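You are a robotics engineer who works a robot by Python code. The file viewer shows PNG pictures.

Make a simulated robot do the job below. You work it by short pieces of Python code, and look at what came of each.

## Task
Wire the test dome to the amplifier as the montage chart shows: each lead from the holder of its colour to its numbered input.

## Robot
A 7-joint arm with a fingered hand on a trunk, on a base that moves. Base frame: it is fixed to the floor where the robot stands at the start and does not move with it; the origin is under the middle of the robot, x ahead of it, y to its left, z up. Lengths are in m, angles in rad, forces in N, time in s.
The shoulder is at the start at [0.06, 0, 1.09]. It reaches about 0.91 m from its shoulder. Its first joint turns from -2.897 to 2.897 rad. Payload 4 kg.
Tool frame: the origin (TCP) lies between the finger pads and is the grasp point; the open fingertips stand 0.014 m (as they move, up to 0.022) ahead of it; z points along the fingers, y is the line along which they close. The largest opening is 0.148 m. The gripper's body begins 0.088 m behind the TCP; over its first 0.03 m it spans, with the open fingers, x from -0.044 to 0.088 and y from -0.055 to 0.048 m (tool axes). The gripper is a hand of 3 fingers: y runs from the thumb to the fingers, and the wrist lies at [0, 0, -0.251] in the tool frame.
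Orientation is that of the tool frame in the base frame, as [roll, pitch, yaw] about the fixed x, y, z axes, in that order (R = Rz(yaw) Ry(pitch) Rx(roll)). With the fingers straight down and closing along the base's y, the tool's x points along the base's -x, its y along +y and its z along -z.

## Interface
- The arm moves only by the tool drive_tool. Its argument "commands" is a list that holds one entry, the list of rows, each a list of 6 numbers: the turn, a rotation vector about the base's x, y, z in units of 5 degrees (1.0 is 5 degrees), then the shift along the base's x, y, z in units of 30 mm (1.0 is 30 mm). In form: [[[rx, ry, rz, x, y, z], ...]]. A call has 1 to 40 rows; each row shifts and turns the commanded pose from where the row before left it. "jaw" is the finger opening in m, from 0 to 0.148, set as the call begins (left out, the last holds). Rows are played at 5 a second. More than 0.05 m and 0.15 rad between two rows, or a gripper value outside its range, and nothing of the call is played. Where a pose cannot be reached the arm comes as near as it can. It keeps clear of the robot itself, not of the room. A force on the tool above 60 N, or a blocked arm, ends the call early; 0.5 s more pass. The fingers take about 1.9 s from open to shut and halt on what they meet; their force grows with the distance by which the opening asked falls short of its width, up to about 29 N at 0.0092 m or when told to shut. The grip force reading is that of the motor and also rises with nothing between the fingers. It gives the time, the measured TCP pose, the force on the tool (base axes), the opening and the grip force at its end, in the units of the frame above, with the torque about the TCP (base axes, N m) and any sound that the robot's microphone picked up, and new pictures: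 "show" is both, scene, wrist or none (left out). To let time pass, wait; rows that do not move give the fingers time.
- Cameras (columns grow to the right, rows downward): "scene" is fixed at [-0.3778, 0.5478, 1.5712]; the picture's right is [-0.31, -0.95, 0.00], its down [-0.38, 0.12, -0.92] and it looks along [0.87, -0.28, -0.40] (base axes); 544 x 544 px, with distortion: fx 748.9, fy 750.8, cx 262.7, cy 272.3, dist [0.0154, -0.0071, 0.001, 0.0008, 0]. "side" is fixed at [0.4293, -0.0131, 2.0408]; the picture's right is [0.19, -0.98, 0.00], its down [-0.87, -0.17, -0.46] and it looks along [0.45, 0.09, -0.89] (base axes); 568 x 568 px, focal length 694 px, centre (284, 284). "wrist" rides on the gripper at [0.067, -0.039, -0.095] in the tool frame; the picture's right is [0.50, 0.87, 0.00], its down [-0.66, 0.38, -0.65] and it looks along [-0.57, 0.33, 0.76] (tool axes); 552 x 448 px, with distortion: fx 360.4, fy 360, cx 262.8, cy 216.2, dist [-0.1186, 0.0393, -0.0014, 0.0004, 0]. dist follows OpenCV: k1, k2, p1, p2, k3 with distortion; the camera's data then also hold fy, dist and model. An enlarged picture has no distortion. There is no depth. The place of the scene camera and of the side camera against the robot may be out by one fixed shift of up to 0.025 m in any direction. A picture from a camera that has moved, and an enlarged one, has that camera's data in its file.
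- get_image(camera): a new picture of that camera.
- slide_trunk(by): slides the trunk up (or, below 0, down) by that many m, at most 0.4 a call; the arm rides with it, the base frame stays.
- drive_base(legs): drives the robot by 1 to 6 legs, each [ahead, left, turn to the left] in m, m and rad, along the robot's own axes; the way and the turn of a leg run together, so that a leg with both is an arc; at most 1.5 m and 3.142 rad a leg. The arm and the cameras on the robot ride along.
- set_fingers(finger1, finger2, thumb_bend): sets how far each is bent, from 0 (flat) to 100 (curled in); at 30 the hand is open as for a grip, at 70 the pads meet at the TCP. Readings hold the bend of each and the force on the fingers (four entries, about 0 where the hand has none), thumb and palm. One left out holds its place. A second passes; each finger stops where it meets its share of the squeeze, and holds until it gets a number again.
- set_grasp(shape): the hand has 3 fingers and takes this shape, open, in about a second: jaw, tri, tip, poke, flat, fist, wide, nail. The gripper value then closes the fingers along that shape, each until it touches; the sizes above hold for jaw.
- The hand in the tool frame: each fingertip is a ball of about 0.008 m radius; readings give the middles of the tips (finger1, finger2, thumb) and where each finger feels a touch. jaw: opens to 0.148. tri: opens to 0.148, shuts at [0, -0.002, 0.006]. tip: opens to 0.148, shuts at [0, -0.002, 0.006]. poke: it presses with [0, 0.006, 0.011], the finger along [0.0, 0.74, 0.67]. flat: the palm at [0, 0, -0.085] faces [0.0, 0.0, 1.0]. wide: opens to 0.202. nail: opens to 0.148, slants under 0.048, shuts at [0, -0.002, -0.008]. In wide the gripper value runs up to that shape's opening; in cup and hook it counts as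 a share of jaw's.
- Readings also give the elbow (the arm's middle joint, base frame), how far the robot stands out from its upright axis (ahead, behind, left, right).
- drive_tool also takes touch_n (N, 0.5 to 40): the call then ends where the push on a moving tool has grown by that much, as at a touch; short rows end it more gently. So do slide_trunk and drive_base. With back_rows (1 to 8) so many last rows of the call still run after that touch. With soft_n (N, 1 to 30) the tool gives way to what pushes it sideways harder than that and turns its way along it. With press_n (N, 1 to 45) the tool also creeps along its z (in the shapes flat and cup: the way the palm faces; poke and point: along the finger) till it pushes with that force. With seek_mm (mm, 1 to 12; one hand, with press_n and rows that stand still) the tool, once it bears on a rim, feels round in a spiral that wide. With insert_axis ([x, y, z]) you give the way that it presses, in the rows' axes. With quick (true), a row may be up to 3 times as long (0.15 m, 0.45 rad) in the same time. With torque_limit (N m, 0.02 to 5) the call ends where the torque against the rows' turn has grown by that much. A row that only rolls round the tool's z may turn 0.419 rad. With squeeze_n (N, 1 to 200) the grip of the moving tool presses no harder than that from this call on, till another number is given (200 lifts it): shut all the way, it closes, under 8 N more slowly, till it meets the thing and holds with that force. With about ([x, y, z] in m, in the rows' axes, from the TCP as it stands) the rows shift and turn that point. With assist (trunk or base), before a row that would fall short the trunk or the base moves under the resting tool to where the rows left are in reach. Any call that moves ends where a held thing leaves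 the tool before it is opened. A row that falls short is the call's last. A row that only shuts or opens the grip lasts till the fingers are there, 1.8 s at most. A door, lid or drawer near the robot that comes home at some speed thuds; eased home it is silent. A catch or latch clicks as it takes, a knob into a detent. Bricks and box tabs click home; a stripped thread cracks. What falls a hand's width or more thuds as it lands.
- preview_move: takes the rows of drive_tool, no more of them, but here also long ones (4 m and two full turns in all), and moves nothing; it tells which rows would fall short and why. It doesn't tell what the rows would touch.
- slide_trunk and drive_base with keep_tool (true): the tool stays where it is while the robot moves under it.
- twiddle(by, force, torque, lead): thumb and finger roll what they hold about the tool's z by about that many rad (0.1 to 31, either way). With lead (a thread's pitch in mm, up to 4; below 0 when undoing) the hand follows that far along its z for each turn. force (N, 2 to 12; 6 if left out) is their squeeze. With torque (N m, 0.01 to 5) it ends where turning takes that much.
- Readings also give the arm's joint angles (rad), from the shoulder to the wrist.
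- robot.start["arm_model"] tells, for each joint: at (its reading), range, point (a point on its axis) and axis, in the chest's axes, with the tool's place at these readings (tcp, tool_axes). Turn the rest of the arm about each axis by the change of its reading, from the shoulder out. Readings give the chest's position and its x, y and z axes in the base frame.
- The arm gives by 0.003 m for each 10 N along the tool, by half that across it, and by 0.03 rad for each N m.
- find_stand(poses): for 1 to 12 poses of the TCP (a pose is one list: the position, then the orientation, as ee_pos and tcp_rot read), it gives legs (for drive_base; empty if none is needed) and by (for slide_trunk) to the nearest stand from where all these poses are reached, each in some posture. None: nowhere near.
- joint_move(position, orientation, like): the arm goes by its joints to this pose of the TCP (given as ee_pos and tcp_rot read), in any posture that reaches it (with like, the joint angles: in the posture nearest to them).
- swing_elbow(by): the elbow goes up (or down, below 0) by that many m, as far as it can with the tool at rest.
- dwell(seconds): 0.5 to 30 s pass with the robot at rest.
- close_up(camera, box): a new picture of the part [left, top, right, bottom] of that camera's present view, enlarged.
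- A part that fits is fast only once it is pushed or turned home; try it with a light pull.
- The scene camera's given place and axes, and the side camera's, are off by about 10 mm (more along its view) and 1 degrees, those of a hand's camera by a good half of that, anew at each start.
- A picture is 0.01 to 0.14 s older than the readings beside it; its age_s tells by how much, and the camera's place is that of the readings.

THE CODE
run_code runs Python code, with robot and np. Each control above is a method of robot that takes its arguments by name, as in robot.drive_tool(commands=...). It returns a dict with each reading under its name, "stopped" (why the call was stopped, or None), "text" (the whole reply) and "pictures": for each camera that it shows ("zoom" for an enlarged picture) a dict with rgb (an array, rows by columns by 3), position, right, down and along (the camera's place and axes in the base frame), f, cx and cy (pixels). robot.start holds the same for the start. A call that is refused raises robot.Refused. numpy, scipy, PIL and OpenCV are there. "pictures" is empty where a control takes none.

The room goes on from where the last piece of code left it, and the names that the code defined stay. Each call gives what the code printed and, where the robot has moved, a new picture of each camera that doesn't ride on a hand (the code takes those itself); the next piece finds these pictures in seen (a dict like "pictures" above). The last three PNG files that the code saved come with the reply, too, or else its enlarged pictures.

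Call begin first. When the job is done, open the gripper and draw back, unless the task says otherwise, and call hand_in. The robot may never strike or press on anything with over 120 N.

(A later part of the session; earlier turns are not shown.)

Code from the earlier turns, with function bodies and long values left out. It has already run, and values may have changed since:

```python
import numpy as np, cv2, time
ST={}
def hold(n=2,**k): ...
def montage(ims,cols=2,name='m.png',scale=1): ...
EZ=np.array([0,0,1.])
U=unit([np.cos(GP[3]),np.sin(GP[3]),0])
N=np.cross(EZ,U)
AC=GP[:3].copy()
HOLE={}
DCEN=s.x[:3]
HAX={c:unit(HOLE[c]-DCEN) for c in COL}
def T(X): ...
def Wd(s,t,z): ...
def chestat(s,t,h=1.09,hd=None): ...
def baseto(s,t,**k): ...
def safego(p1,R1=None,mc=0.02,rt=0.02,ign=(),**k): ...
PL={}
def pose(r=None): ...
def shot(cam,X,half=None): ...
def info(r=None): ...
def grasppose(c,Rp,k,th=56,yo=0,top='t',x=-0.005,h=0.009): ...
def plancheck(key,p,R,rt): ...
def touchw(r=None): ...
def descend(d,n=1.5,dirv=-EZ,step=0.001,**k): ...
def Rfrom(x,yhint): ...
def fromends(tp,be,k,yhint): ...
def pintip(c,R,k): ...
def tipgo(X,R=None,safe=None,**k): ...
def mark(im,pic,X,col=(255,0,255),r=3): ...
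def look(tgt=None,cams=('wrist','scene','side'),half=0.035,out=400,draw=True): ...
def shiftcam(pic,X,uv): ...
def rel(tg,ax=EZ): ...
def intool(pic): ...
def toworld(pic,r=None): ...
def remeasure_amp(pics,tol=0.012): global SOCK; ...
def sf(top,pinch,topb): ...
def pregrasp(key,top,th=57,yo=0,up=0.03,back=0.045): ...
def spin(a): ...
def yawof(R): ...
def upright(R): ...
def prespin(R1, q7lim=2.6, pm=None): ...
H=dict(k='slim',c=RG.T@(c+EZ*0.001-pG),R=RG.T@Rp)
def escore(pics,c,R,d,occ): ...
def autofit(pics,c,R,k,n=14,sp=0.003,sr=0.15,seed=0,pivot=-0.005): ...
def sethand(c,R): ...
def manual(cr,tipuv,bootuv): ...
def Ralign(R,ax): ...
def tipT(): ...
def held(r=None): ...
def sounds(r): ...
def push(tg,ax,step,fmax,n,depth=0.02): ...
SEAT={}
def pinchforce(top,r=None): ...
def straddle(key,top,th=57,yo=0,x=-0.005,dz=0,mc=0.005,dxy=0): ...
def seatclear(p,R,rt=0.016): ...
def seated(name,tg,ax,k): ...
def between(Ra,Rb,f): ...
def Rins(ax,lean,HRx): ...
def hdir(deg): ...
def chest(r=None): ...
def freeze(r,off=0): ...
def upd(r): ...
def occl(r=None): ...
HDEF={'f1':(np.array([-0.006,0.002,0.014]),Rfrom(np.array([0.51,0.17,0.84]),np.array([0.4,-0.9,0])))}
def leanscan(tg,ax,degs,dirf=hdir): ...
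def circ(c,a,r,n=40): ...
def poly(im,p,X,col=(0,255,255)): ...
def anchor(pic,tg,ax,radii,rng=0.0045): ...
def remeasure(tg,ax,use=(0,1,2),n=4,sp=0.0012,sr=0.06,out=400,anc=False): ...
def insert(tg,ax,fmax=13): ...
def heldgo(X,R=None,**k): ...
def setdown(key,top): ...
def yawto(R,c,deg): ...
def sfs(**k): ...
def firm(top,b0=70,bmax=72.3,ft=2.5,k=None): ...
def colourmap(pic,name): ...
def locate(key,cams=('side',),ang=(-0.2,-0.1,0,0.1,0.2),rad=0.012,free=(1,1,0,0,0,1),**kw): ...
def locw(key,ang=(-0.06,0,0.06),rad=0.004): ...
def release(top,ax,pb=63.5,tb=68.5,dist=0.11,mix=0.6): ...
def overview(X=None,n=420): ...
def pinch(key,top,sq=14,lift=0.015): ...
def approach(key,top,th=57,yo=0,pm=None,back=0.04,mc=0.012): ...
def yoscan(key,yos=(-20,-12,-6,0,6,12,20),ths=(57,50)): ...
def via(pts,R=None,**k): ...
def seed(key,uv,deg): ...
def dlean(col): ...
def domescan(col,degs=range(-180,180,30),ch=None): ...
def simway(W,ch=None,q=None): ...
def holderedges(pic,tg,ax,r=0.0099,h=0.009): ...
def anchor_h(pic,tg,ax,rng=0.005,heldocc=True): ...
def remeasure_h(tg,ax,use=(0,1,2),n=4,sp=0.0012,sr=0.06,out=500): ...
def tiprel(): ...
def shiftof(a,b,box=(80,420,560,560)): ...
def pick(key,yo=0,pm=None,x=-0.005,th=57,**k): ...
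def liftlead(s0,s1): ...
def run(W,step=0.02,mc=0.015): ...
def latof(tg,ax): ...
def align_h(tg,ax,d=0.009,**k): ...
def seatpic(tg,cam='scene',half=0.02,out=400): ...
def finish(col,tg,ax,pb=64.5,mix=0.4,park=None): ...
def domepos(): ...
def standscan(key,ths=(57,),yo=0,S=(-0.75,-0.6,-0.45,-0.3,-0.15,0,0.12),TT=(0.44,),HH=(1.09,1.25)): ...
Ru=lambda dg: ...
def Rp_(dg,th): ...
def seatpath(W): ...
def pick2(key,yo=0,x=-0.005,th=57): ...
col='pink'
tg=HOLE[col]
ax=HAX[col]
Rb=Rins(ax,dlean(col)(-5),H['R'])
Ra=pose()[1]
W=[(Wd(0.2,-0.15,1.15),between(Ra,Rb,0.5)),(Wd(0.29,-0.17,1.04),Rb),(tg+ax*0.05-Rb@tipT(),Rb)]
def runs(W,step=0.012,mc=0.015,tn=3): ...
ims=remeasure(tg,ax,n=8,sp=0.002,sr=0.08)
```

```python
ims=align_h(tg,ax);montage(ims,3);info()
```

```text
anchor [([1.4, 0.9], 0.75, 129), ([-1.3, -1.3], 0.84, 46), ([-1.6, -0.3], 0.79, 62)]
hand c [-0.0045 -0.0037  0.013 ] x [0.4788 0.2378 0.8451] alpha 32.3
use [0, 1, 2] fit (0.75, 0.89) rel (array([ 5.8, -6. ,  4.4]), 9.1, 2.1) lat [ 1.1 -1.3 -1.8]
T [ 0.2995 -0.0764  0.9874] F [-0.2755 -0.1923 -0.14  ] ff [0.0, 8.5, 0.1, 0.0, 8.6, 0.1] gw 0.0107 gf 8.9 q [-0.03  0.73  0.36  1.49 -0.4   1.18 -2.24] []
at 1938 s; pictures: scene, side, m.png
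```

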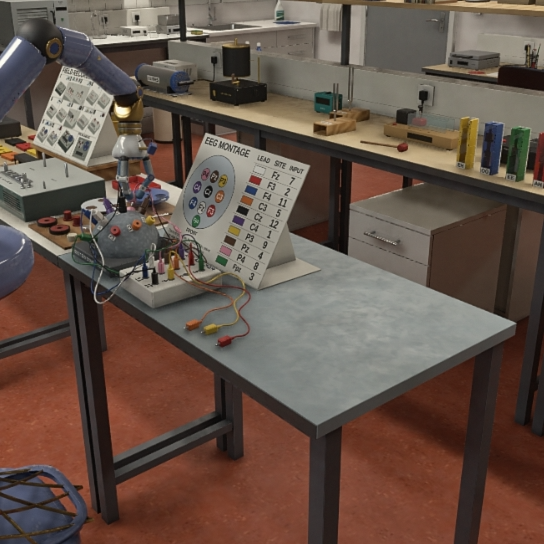

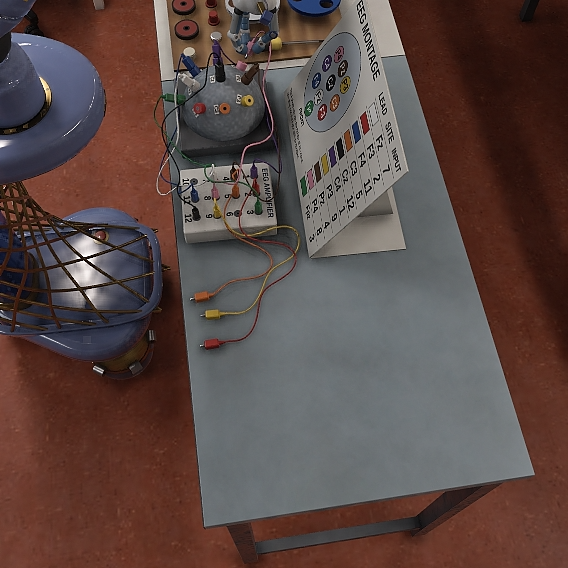

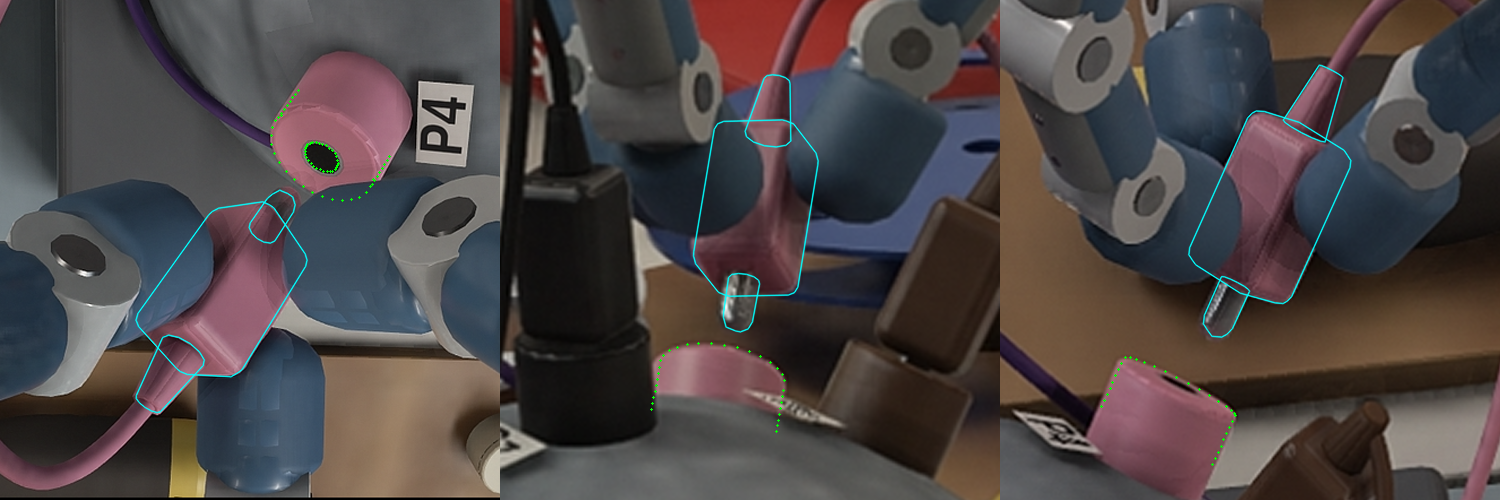

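```python
def finish(col,tg,ax,pb=64.5,mix=0.4,park=None):
    ok=insert(tg,ax);print('snap',ok)
    if ok and np.array(ST['r']['wrist_force'])@ax<8.5:
        push(tg,ax,0.0012,12,1)
    ims=look(tg,draw=False)[2];info()
    if ok:
        ok=release('f1',ax,pb=pb,mix=mix);print('released',ok)
        if ok:
            seated(col,tg,ax,H['k']);PL.pop((col,H['k']),None)
            safego(pose()[0]+EZ*0.06+N*0.02,upright(pose()[1]));safego(park,upright(pose()[1]));hold(1)
            ims+=overview(DCEN+EZ*0.06-U*0.05,n=400)
    return ok,ims
i1=align_h(tg,ax,d=0.005,n=6)
if latof(tg,ax)<2.0:
    ok,ims=finish(col,tg,ax,pb=64,mix=0.5,park=Wd(0.25,0.06,1.22));montage(ims,3)
else:montage(i1,3)
```

```text
anchor [([1.0, 0.7], 0.76, 111), ([-1.8, -1.3], 0.86, 46), ([-1.6, -0.3], 0.78, 62)]
hand c [-0.0043 -0.0037  0.0127] x [0.4613 0.2407 0.854 ] alpha 31.4
use [0, 1, 2] fit (0.73, 0.9) rel (array([ 2.7, -2.9,  3.2]), 5.1, 1.4) lat [ 0.  -0.2 -0.2]
(array([ 0.3, -1.5,  2. ]), 2.3, 0.3)
(array([-0.4,  0.1,  0.1]), -0.2, 0.3) Fax -0.1 lat 0.4 0.0 8.5 8.2  
(array([-1.3, -0.3, -0.9]), -1.1, 0.3) Fax 1.6 lat 0.4 0.0 8.6 8.2  
(array([-1.8,  1.3, -1.3]), -2.5, 0.3) Fax 3.2 lat 0.9 0.0 8.9 8.4  
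(array([-3.5,  2.4, -2.7]), -4.9, 0.3) Fax 4.9 lat 0.4 0.0 9.2 8.9  
(array([-3.2,  2.3, -2.7]), -4.7, 0.2) Fax 6.8 lat 0.4 0.0 9.5 9.1  
(array([-4.4,  2.8, -2.6]), -5.5, 0.4) Fax 7.7 lat 0.6 0.0 9.7 9.5  
(array([-4.9,  5.1, -5.6]), -9.0, 0.3) Fax 6.3 lat 0.8 0.0 10.0 9.3 snap 
snap True
(array([-5.9,  5.1, -6. ]), -9.8, 0.3) Fax 6.1 lat 1.2 0.1 10.1 9.5  
T [ 0.2891 -0.0659  0.9763] F [ 2.9045 -2.3461  5.    ] ff [0.1, 10.1, 0.0, 0.0, 9.5, 0.0] gw 0.0104 gf 9.7 q [-0.05  0.74  0.35  1.52 -0.43  1.19 -2.23] []
opened [-0.9493 -0.3143 -0.7   ] [0.0, 0.0, 0.0, 0.0, 0.1, 0.0]
up None [ 0.0623 -0.4428 -0.8   ] 
up None [ 0.0935 -0.6643  0.1   ] 
released True
at 1959 s; pictures: scene, side, m.png
```

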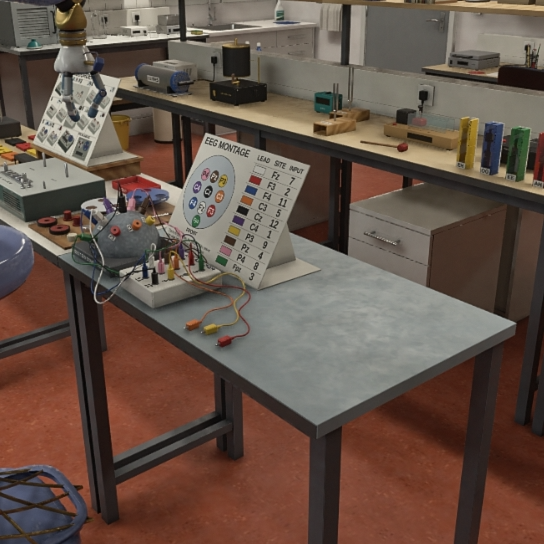

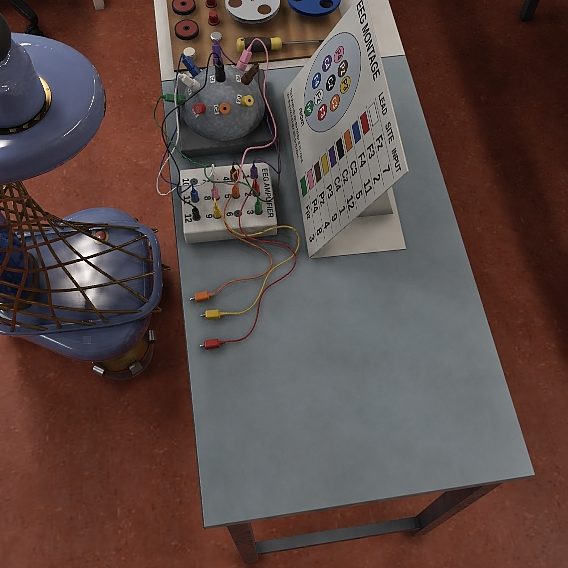

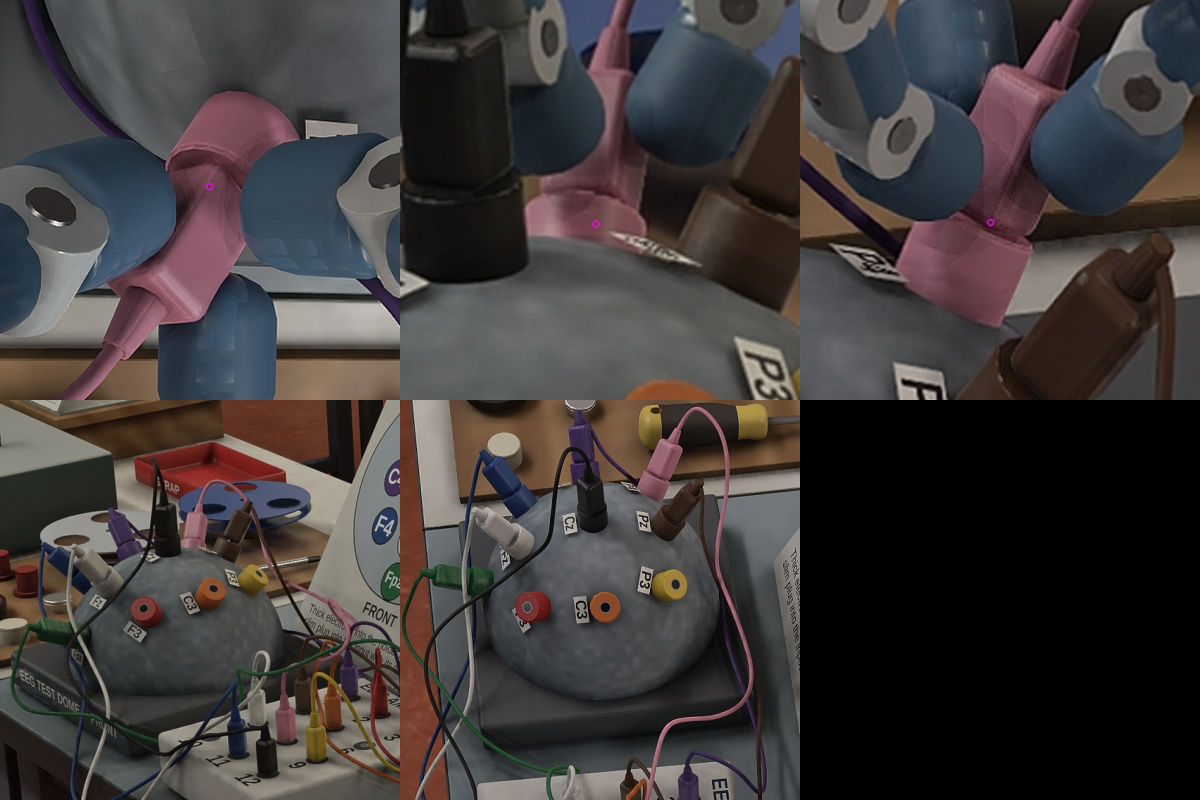

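```python
S0=dict(SEAT);H['k']='thick';H['c'],H['R']=HDEF['thick']
for c in ('red','yellow','orange'):
    print(c);domescan(c,degs=range(-120,121,20),ch=chestat(0.05,0.5,1.15));seated(c,HOLE[c],HAX[c],'thick')
SEAT.clear();SEAT.update(S0)
r=baseto(0.2,0.56);r=baseto(-0.3,0.56);r=baseto(-0.3,0.46);hold(1);print(T(chest()[0]));info()
key=('red','thick');ims=locate(key)+locate(('yellow','thick'))+locate(('orange','thick'));yoscan(key,yos=(-10,0,10),ths=(57,));montage(ims,3)
```

```text
red
-120 handdir [-0.91  0.21  0.36] holders 0.032 seat 0.032 {} 5 [ 1.   1.   0.7  2.2 -2.2 -0.7 -2.4]
-100 handdir [-0.87  0.08  0.49] holders 0.024 seat 0.043 {} 5 [ 0.9  0.9  0.7  2.1 -2.3 -0.8 -2.4]
-80 handdir [-0.78 -0.    0.63] holders 0.017 seat 0.039 {} 5 [-0.3  0.8 -0.7  2.   1.3  1.4  0.2]
-60 handdir [-0.65 -0.03  0.76] holders 0.014 seat 0.037 {} 5 [0.3 0.6 0.2 2.  0.8 0.9 0.3]
-40 handdir [-0.5  -0.01  0.87] holders 0.018 seat 0.034 {} 5 [-0.6  0.6 -0.7  2.1  1.1  1.1 -0.1]
-20 handdir [-0.34  0.07  0.94] holders 0.026 seat 0.034 {} 5 [-0.3  0.4 -0.3  2.1  0.8  0.7 -0. ]
0 handdir [-0.2   0.19  0.96] holders 0.030 seat 0.031 {} 5 [-0.7  0.4 -0.6  2.2  0.8  0.5 -0.2]
20 handdir [-0.09  0.34  0.94] holders 0.022 seat 0.019 {} 2 [-0.8  0.3 -0.5  2.3  0.6  0.2 -0.3]
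40 handdir [-0.02  0.5   0.87] holders 0.016 seat 0.005 {} 2 [-1.1  0.3 -0.8  2.5 -0.6 -0.1  0.8]
60 handdir [-0.01  0.65  0.76] holders 0.015 seat 0.003 {} 0 
80 handdir [-0.05  0.78  0.63] holders 0.020 seat 0.015 {} 0 
100 handdir [-0.14  0.86  0.49] holders 0.028 seat 0.019 {} 0 
120 handdir [-0.27  0.89  0.36] holders 0.030 seat 0.027 {} 0 
yellow
-120 handdir [-0.2  -0.9   0.39] holders 0.032 seat 0.030 {'chart': -0.038, 'chartprop': -0.0} 0 
-100 handdir [-0.07 -0.85  0.52] holders 0.025 seat 0.025 {'chart': -0.052, 'chartprop': 0.017} 0 
-80 handdir [ 0.02 -0.76  0.65] holders 0.018 seat 0.013 {'chart': -0.021, 'chartprop': 0.04} 0 
-60 handdir [ 0.06 -0.63  0.78] holders 0.012 seat -0.001 {'chart': 0.028} 0 
-40 handdir [ 0.04 -0.47  0.88] holders 0.012 seat 0.000 {} 4 [-0.1  1.2  0.3  0.6 -0.2  1.8 -0.5]
-20 handdir [-0.04 -0.31  0.95] holders 0.019 seat 0.015 {} 4 [-0.   1.   0.4  1.1 -0.2  1.4 -0.7]
0 handdir [-0.16 -0.17  0.97] holders 0.026 seat 0.026 {} 3 [ 0.1  0.8  0.5  1.3 -0.2  1.2 -1. ]
20 handdir [-0.31 -0.06  0.95] holders 0.026 seat 0.031 {} 3 [ 0.3  0.8  0.6  1.5 -0.2  0.9 -1.4]
40 handdir [-0.47  0.    0.88] holders 0.018 seat 0.031 {} 2 [ 0.5  0.9  0.8  1.6 -0.1  0.8 -1.7]
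60 handdir [-0.63  0.01  0.78] holders 0.013 seat 0.033 {} 2 [ 0.7  1.   1.   1.6 -0.1  0.8 -2.1]
80 handdir [-0.76 -0.04  0.65] holders 0.013 seat 0.020 {} 5 [ 0.8  1.2  1.1  1.6 -0.2  0.9 -2.5]
100 handdir [-0.85 -0.13  0.52] holders 0.020 seat 0.014 {'amp': 0.032} 5 [ 0.8  1.4  1.2  1.4 -0.3  1.1 -2.8]
120 handdir [-0.88 -0.26  0.39] holders 0.028 seat 0.040 {'amp': 0.028, 'chart': 0.027} 5 [0.3 1.2 0.3 1.1 0.8 1.5 2.6]
orange
-120 handdir [-0.75 -0.5   0.44] holders 0.024 seat 0.023 {} 4 [0.5 1.3 0.8 1.1 0.1 1.6 1.4]
-100 handdir [-0.62 -0.56  0.56] holders 0.016 seat 0.010 {} 4 [ 0.5  1.3  0.8  1.1 -0.   1.6  1.1]
-80 handdir [-0.48 -0.55  0.68] holders 0.013 seat -0.002 {} 5 [ 0.4  1.2  0.7  1.1 -0.   1.6  0.8]
-60 handdir [-0.35 -0.48  0.8 ] holders 0.016 seat 0.009 {} 5 [ 0.4  1.1  0.8  1.2 -0.2  1.5  0.6]
-40 handdir [-0.25 -0.36  0.9 ] holders 0.023 seat 0.023 {} 4 [ 0.2  0.9  0.5  1.4 -0.1  1.3  0.2]
-20 handdir [-0.19 -0.19  0.96] holders 0.030 seat 0.028 {} 3 [ 0.1  0.7  0.3  1.6  0.   1.1 -0.1]
0 handdir [-0.17 -0.01  0.99] holders 0.029 seat 0.022 {} 2 [ 0.2  0.5  0.4  1.8 -0.   0.8 -0.3]
20 handdir [-0.2   0.18  0.96] holders 0.032 seat 0.028 {} 5 [-0.4  0.4 -0.3  2.   0.6  0.6 -1.2]
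40 handdir [-0.28  0.34  0.9 ] holders 0.027 seat 0.029 {} 5 [-0.2  0.4 -0.1  2.2  0.9  0.4 -1.9]
60 handdir [-0.39  0.45  0.8 ] holders 0.019 seat 0.015 {} 5 [ 0.8  0.5  0.9  2.3 -0.2 -0.  -1.2]
80 handdir [-0.52  0.51  0.68] holders 0.014 seat 0.003 {} 5 [0.4 0.5 0.3 2.4 1.9 0.5 2.6]
100 handdir [-0.66  0.51  0.56] holders 0.016 seat 0.006 {} 5 [-0.5  0.7 -0.8  2.3  1.9  1.3  2.5]
120 handdir [-0.78  0.44  0.44] holders 0.023 seat 0.000 {'amp': 0.028} 5 [ 1.1  1.   0.9  2.2 -1.8 -0.5 -1. ]
[-0.2999  0.46    1.1541]
T [-0.2478  0.0636  1.22  ] F [-0.1483  0.1553  0.23  ] ff [0.1, 0.0, 0.0, 0.0, 0.0, 0.0] gw 0.0314 gf 0.1 q [ 0.31 -0.07  0.43  1.81  0.03  1.4  -2.66] []
('red', 'thick') at [-0.2926  0.0568  0.8586] moved [-0.  0.  0.] dir 94 edge 0.75 col 0.74
('yellow', 'thick') at [-0.2345  0.0507  0.8586] moved [0. 0. 0.] dir 90 edge 0.77 col 0.66
('orange', 'thick') at [-0.1957  0.0683  0.8586] moved [-0.1  0.   0. ] dir 97 edge 0.78 col 0.78
57 [(-10, {}), (0, {}), (10, {'yellow': 0.0038})]
at 1966 s; pictures: scene, side, m.png
```

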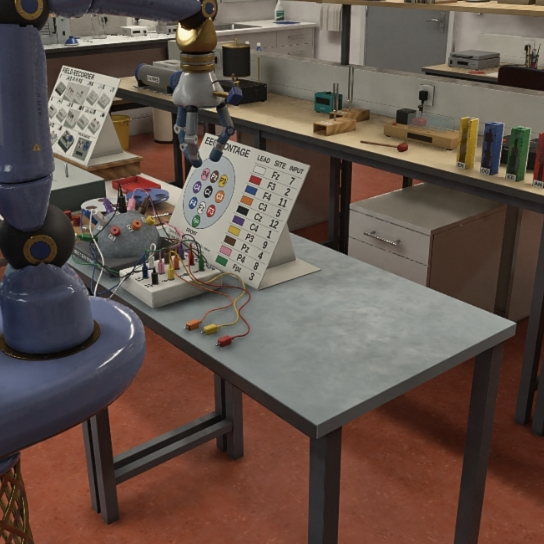

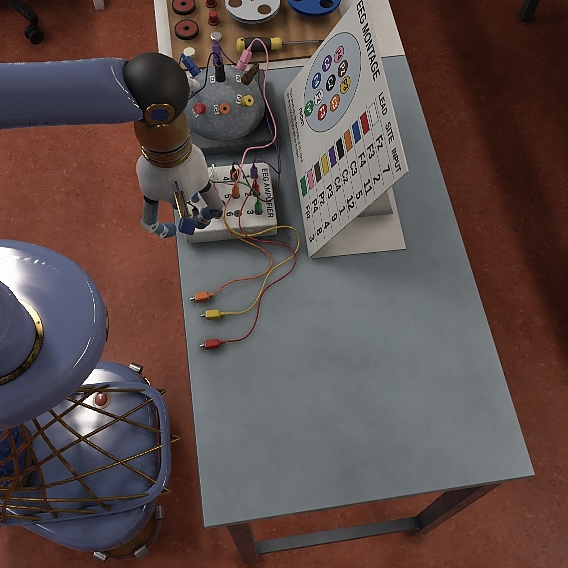

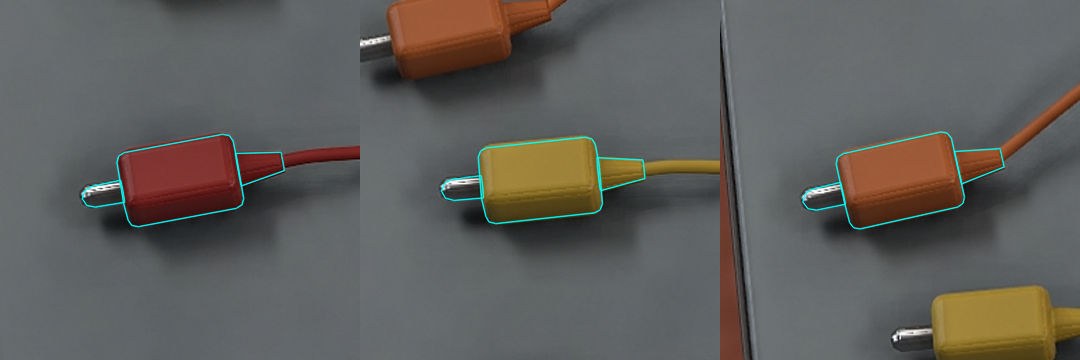

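```python
ok=pick(key,0,pm=Wd(-0.30,0.0,1.04),x=-0.005,back=0.035)
```

```text
check ({}, {'table': 0.0014})
T [-0.2896  0.0163  0.9011] F [ 0.0502 -0.1962 -0.34  ] ff [0.0, 0.0, 0.1, 0.0, 0.0, 0.0] gw 0.0267 gf 0.0 q [ 0.06  1.25  0.2   1.08 -0.17  1.83 -2.02] []
('red', 'thick') at [-0.295   0.0564  0.8566] moved [-2.4 -0.3  0. ] dir 96 edge 0.66 col 0.18
straddle tips z [0.8587 0.8577] touch [None, None, array([-0.3125,  0.0542,  0.8492])] [0.0, 0.0, 0.1, 0.0, 1.7, 0.1]
straddled True
narrow ([4.5, 4.4], 0.0)
shut ([12.7, 12.4], 6.8) [[0.0035, 0.0018, -0.0003], [-0.011, 0.0084, 0.005], [0.0008, -0.0153, 0.0047]]
frozen ([12.8, 12.8], 0.0) [None, array([-0.2878,  0.0528,  0.8624]), array([-0.3009,  0.05  ,  0.8593])]
lifted ([12.8, 12.7], 0.0) [[0.0116, 0.0064, 0.003], [-0.009, 0.0087, 0.0038], [0.0008, -0.0153, 0.0047]] 
held True
T [-0.2938  0.0522  0.8825] F [-0.1575  0.3166  0.18  ] ff [0.0, 12.8, 0.0, 0.0, 12.7, 0.1] gw 0.0096 gf 12.7 q [ 0.08  1.19  0.2   1.28 -0.18  1.69 -2.01] []
at 1989 s; pictures: scene, side, m.png
```

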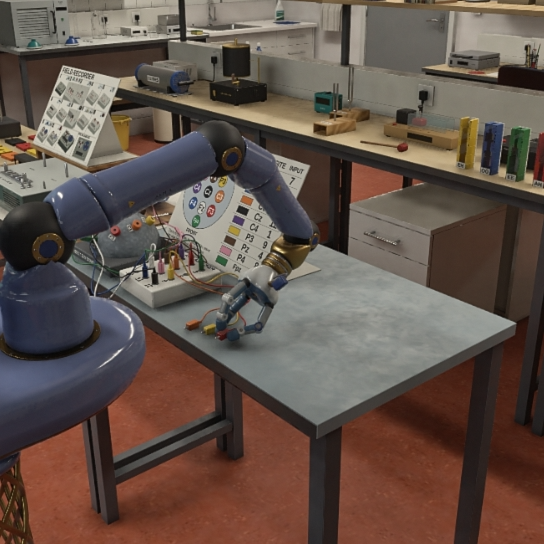

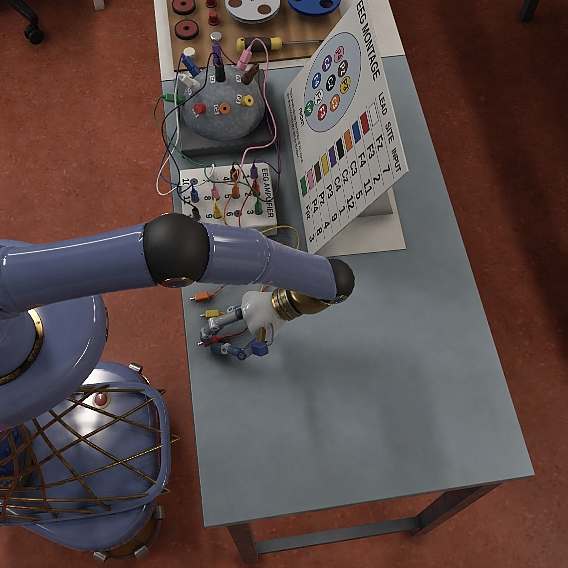

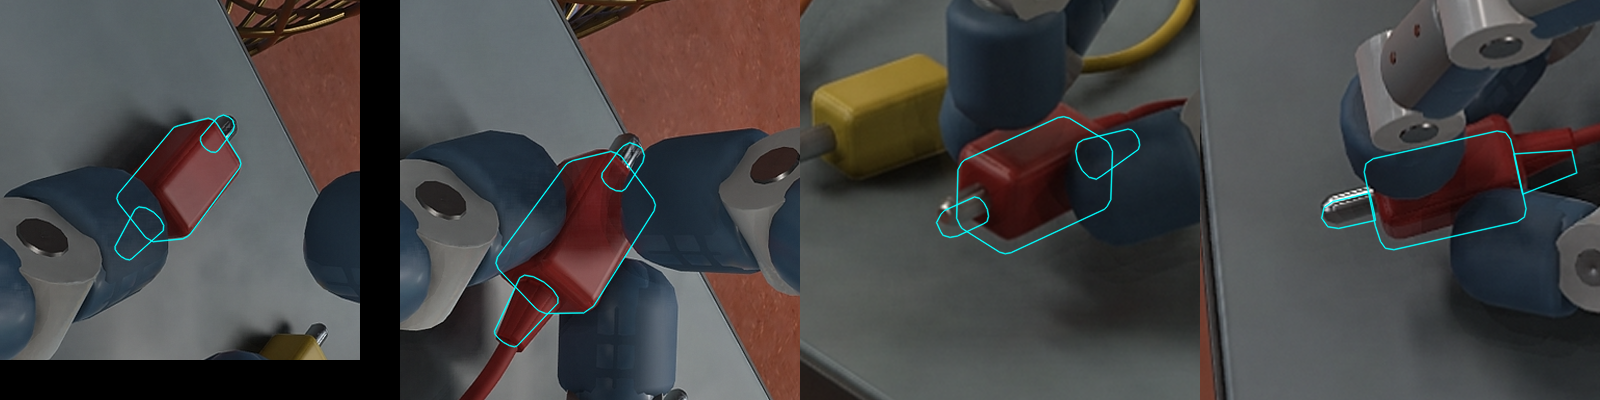

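```python
col='red';tg=HOLE[col];ax=HAX[col];Ra=pose()[1];Rb=Rins(ax,dlean(col)(-12),H['R'])
safego(pose()[0]+EZ*0.05,between(Ra,upright(Ra),0.1),mc=0.003,step=0.015)
run([(Wd(-0.28,0.0,1.02),between(Ra,upright(Ra),0.7)),(Wd(-0.21,-0.02,1.13),Rp_(50,0))])
runs([(Wd(-0.10,-0.02,1.23),Rp_(0,0))]);hold(2);info()
montage(overview(AC+U*0.0+EZ*0.1,n=540),2)
```

```text
T [-0.1005 -0.0206  1.2284] F [-0.3159  0.1588 -0.15  ] ff [0.0, 13.0, 0.0, 0.1, 13.0, 0.0] gw 0.0097 gf 13.1 q [-0.3   0.32  0.19  1.32 -0.06  1.5  -0.04] []
at 2001 s; pictures: scene, side, m.png
```

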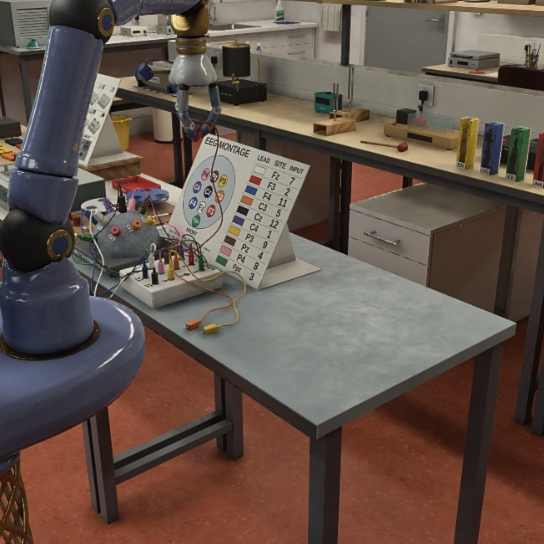

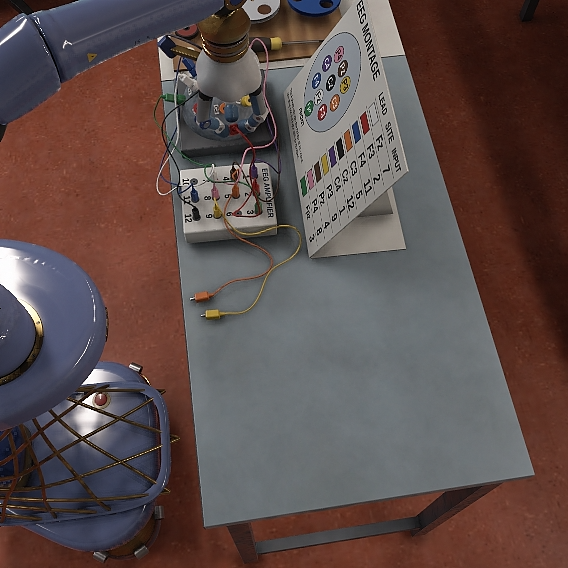

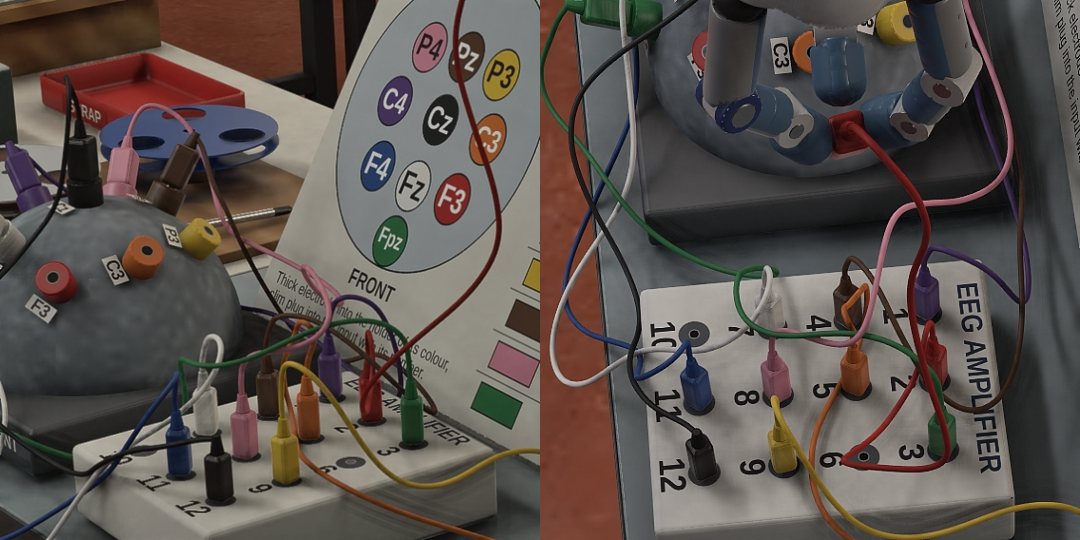

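```python
runs([(Wd(-0.02,0.04,1.22),Rp_(-30,0))])
r=baseto(-0.3,0.52,keep_tool=True);r=baseto(0.02,0.52,keep_tool=True);hold(1);info();print(T(chest()[0]))
Ra=pose()[1]
W=[(Wd(0.08,0.09,1.13),between(Ra,Rb,0.6)),(Wd(0.12,0.09,1.05),Rb),(tg+ax*0.05-Rb@tipT(),Rb)]
simway(W);print(seatpath(W));runs(W);hold(2);info()
ims=remeasure(tg,ax,n=8,sp=0.002,sr=0.08);print(tiprel())
montage(ims+overview(DCEN+EZ*0.06-U*0.11+N*0.02,n=400),3)
```

```text
T [-0.0175  0.0373  1.22  ] F [ 0.1929  0.0091 -0.34  ] ff [0.0, 13.0, 0.0, 0.0, 13.0, 0.0] gw 0.0097 gf 13.0 q [ 0.05  0.19 -0.06  1.52  0.01  1.44 -0.12] []
[0.0263 0.5181 1.1548]
[0.08 0.09 1.13] e 0.000 [-0.03  0.04 -0.    2.    0.2   1.05  0.18] {}
[0.12 0.09 1.05] e 0.000 [-0.05  0.13  0.03  2.19  0.42  0.73  0.18] {}
[0.14 0.08 1.01] e 0.000 [-0.07  0.25  0.05  2.18  0.46  0.62  0.16] {}
0.06381125201070142
T [0.1366 0.0761 1.012 ] F [-0.0161 -0.1423  0.1   ] ff [0.0, 13.2, 0.0, 0.0, 13.0, 0.0] gw 0.0097 gf 13.0 q [-0.07  0.25  0.05  2.18  0.45  0.62  0.17] []
hand c [-0.0023 -0.0028  0.0096] x [0.4908 0.2181 0.8435] alpha 32.5
fit (0.75, 0.94) rel (array([-24.1,  27. ,  35.5]), 50.5, 2.5)
[[  3.3  -3.9  17.2]
 [ -4.4 -13.1   1.5]
 [ -5.3  12.6   1.6]]
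at 2028 s; pictures: scene, side, m.png
```

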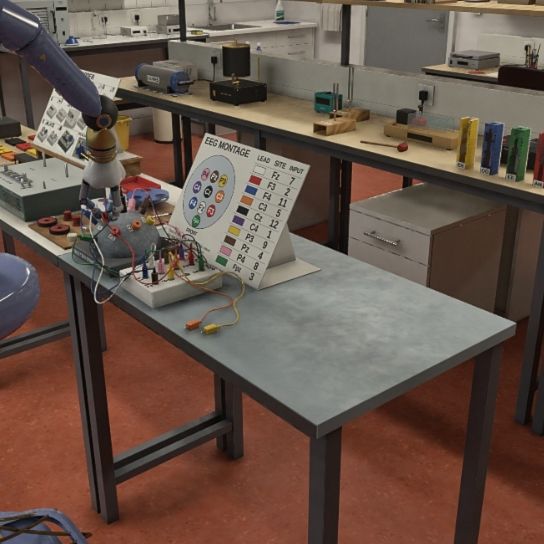

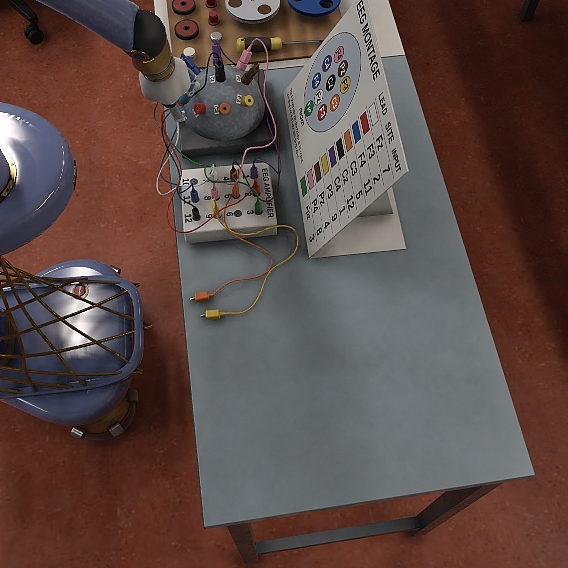

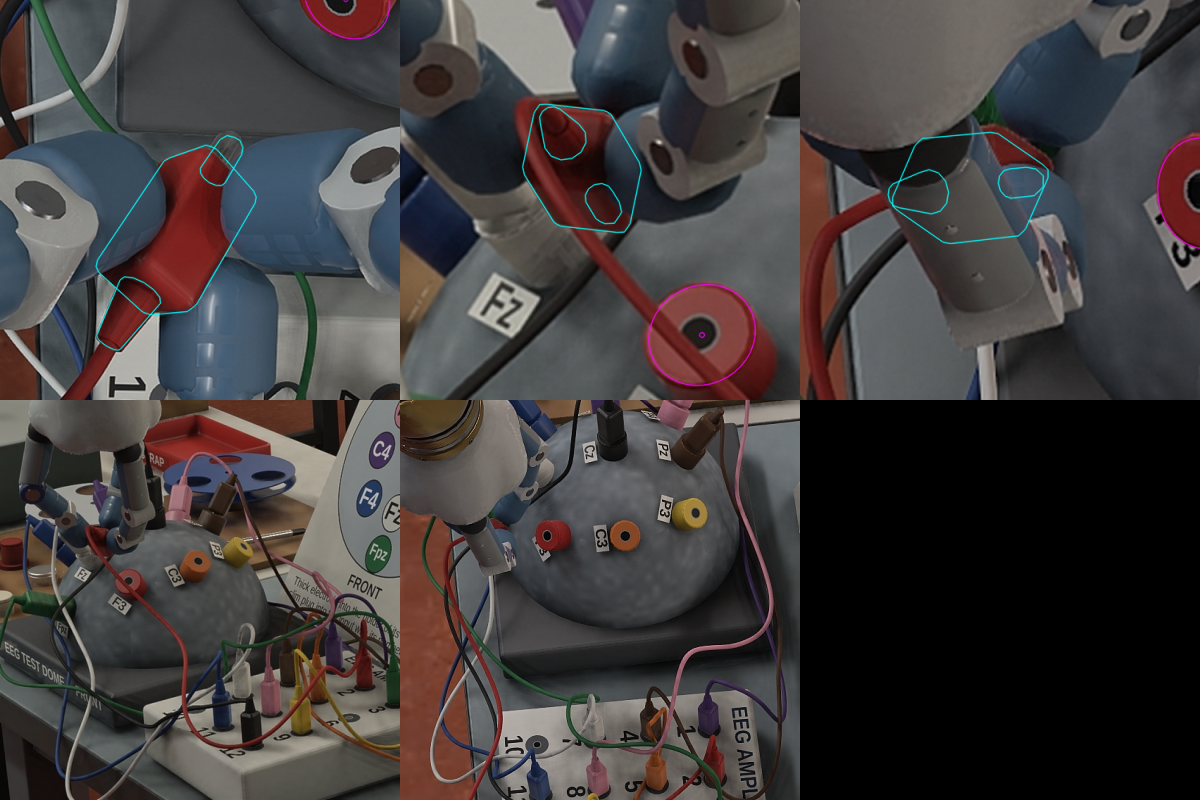

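```python
ims=align_h(tg,ax,use=(0,1));montage(ims,3);info()
```

```text
anchor [([-0.9, -0.2], 0.86, 130), ([-0.8, 0.0], 0.78, 83), ([0.5, 0.2], 0.82, 51)]
hand c [-0.0028 -0.0021  0.0102] x [0.4886 0.2028 0.8486] alpha 31.9
use [0, 1] fit (0.73, 0.9) rel (array([-5. ,  4.3,  5.2]), 8.4, 1.4) lat [-0.4  0.  -0.4]
T [0.1567 0.0543 0.9826] F [0.3832 0.2617 0.22  ] ff [0.0, 13.1, 0.1, 0.0, 13.1, 0.0] gw 0.0097 gf 13.3 q [-0.12  0.36  0.06  2.13  0.45  0.52  0.23] []
at 2031 s; pictures: scene, side, m.png
```

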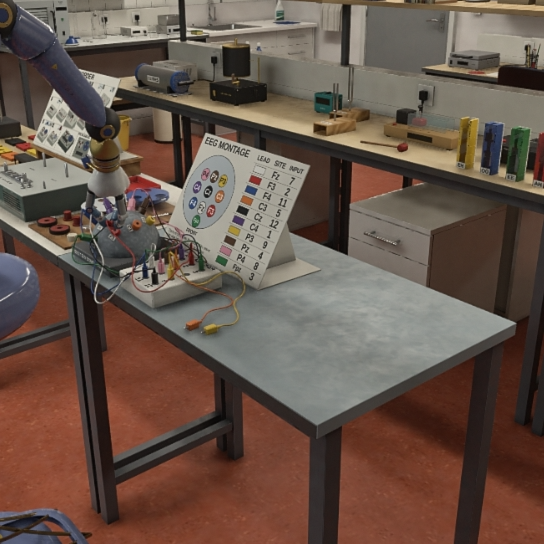

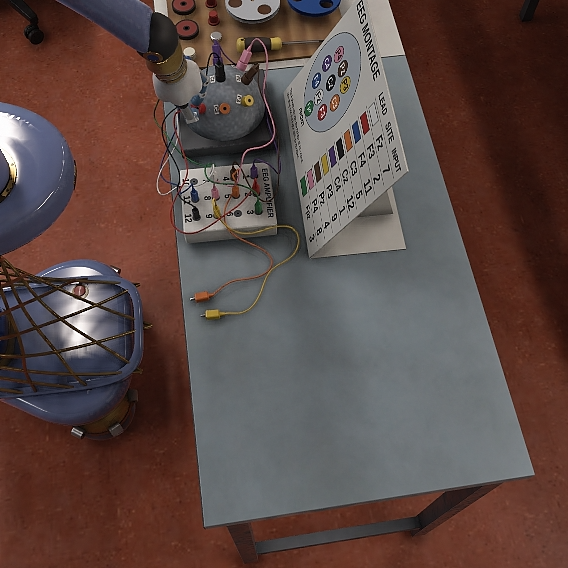

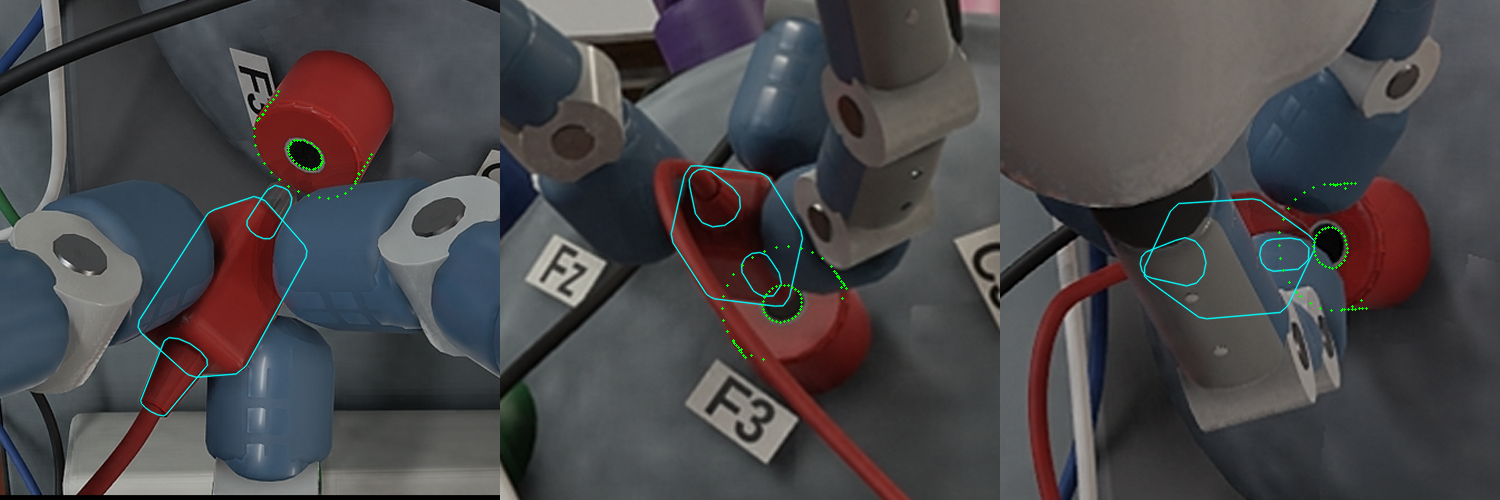

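```python
ok,ims=finish(col,tg,ax,pb=64,mix=0.5,park=Wd(0.1,0.12,1.22));montage(ims,3)
```

```text
(array([-1.6,  2.1, -0.5]), 1.6, 0.4)
(array([-0.8,  0.1, -0.3]), 0.3, 0.4) Fax 1.2 lat 1.0 0.1 13.7 12.8  
(array([ 0.9,  0.4, -2. ]), -1.6, 0.4) Fax 0.7 lat 1.7 0.1 13.9 13.0  
(array([ 1.2, -1. , -3.1]), -3.2, 0.5) Fax 2.7 lat 0.8 0.1 14.2 13.0  
(array([ 2.8, -1.5, -3.2]), -4.4, 0.4) Fax 4.6 lat 0.9 0.0 14.4 13.0  
(array([ 3.2, -3. , -4.1]), -6.0, 0.4) Fax 7.3 lat 0.8 0.0 14.3 13.5  
(array([ 5.3, -4.3, -6.4]), -9.3, 0.4) Fax 6.3 lat 1.4 0.0 14.7 13.6 snap 
snap True
(array([ 5.4, -4.4, -7.6]), -10.3, 0.5) Fax 5.2 lat 1.3 0.1 14.7 13.4  
T [0.1675 0.0462 0.9699] F [-3.4752  1.5883  3.7   ] ff [0.1, 14.7, 0.0, 0.1, 13.4, 0.1] gw 0.0096 gf 14.3 q [-0.16  0.4   0.05  2.12  0.44  0.46  0.28] []
opened [-2.3051  1.6175  1.6   ] [2.8, 0.1, 0.0, 0.1, 0.0, 0.1]
up None [ 0.9162 -0.413   0.3   ] 
up None [-0.474   0.1591 -0.1   ] 
released True
at 2049 s; pictures: scene, side, m.png
```

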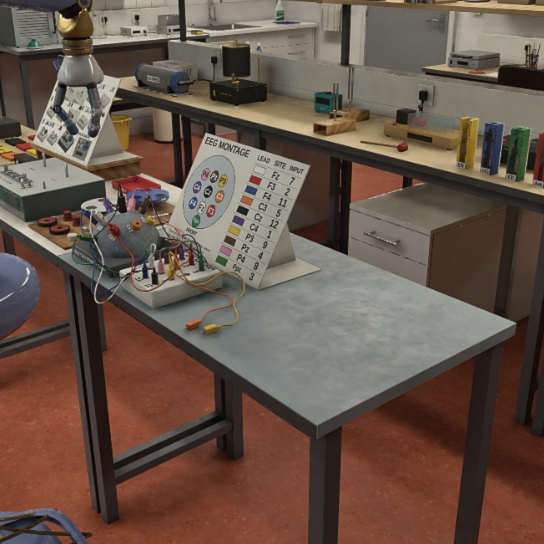

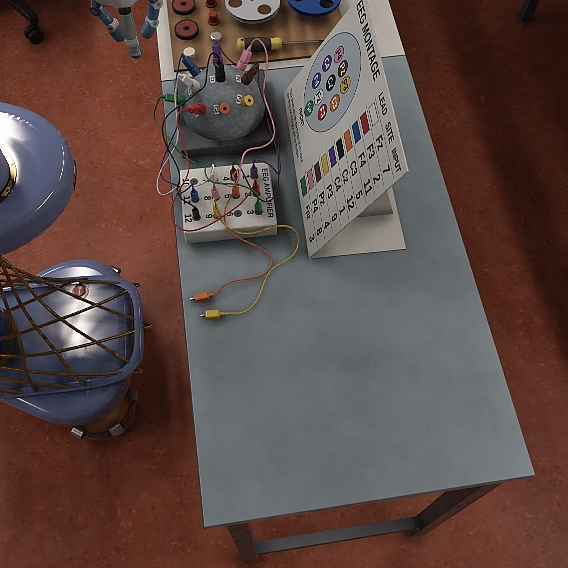

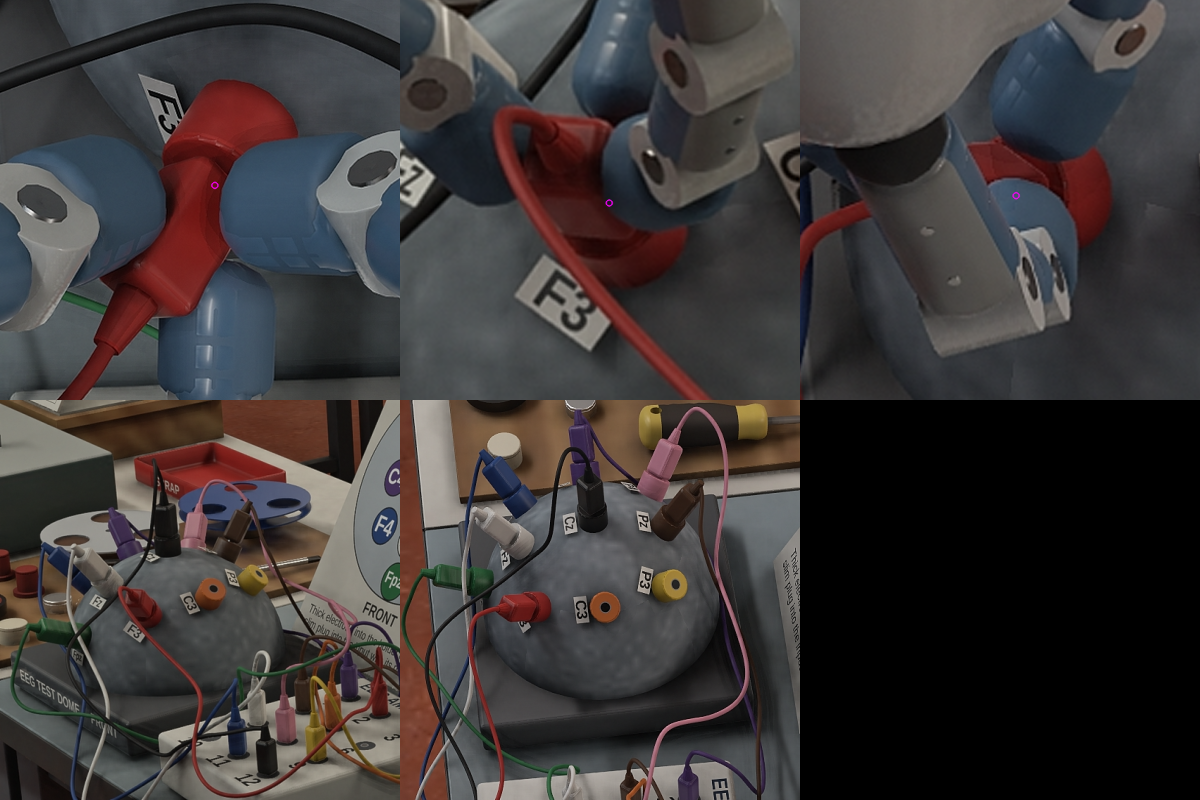

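```python
o=[shot('side',AC-U*0.03,55),shot('scene',AC-U*0.03+EZ*0.02,50)];montage(o,2,name='amp.png')
r=baseto(-0.27,0.52);r=baseto(-0.27,0.47);hold(1);print(T(chest()[0]))
key=('yellow','thick');locate(key);locate(('orange','thick'));yoscan(key,yos=(-20,-14,-8,0),ths=(57,))
```

```text
[-0.2677  0.4708  1.1532]
('yellow', 'thick') at [-0.2346  0.0506  0.8586] moved [-0.1 -0.1  0. ] dir 90 edge 0.77 col 0.67
('orange', 'thick') at [-0.1957  0.0683  0.8586] moved [ 0. -0.  0.] dir 97 edge 0.78 col 0.77
57 [(-20, {}), (-14, {}), (-8, {}), (0, {'orange': 0.0093})]
at 2053 s; pictures: scene, side, amp.png
```

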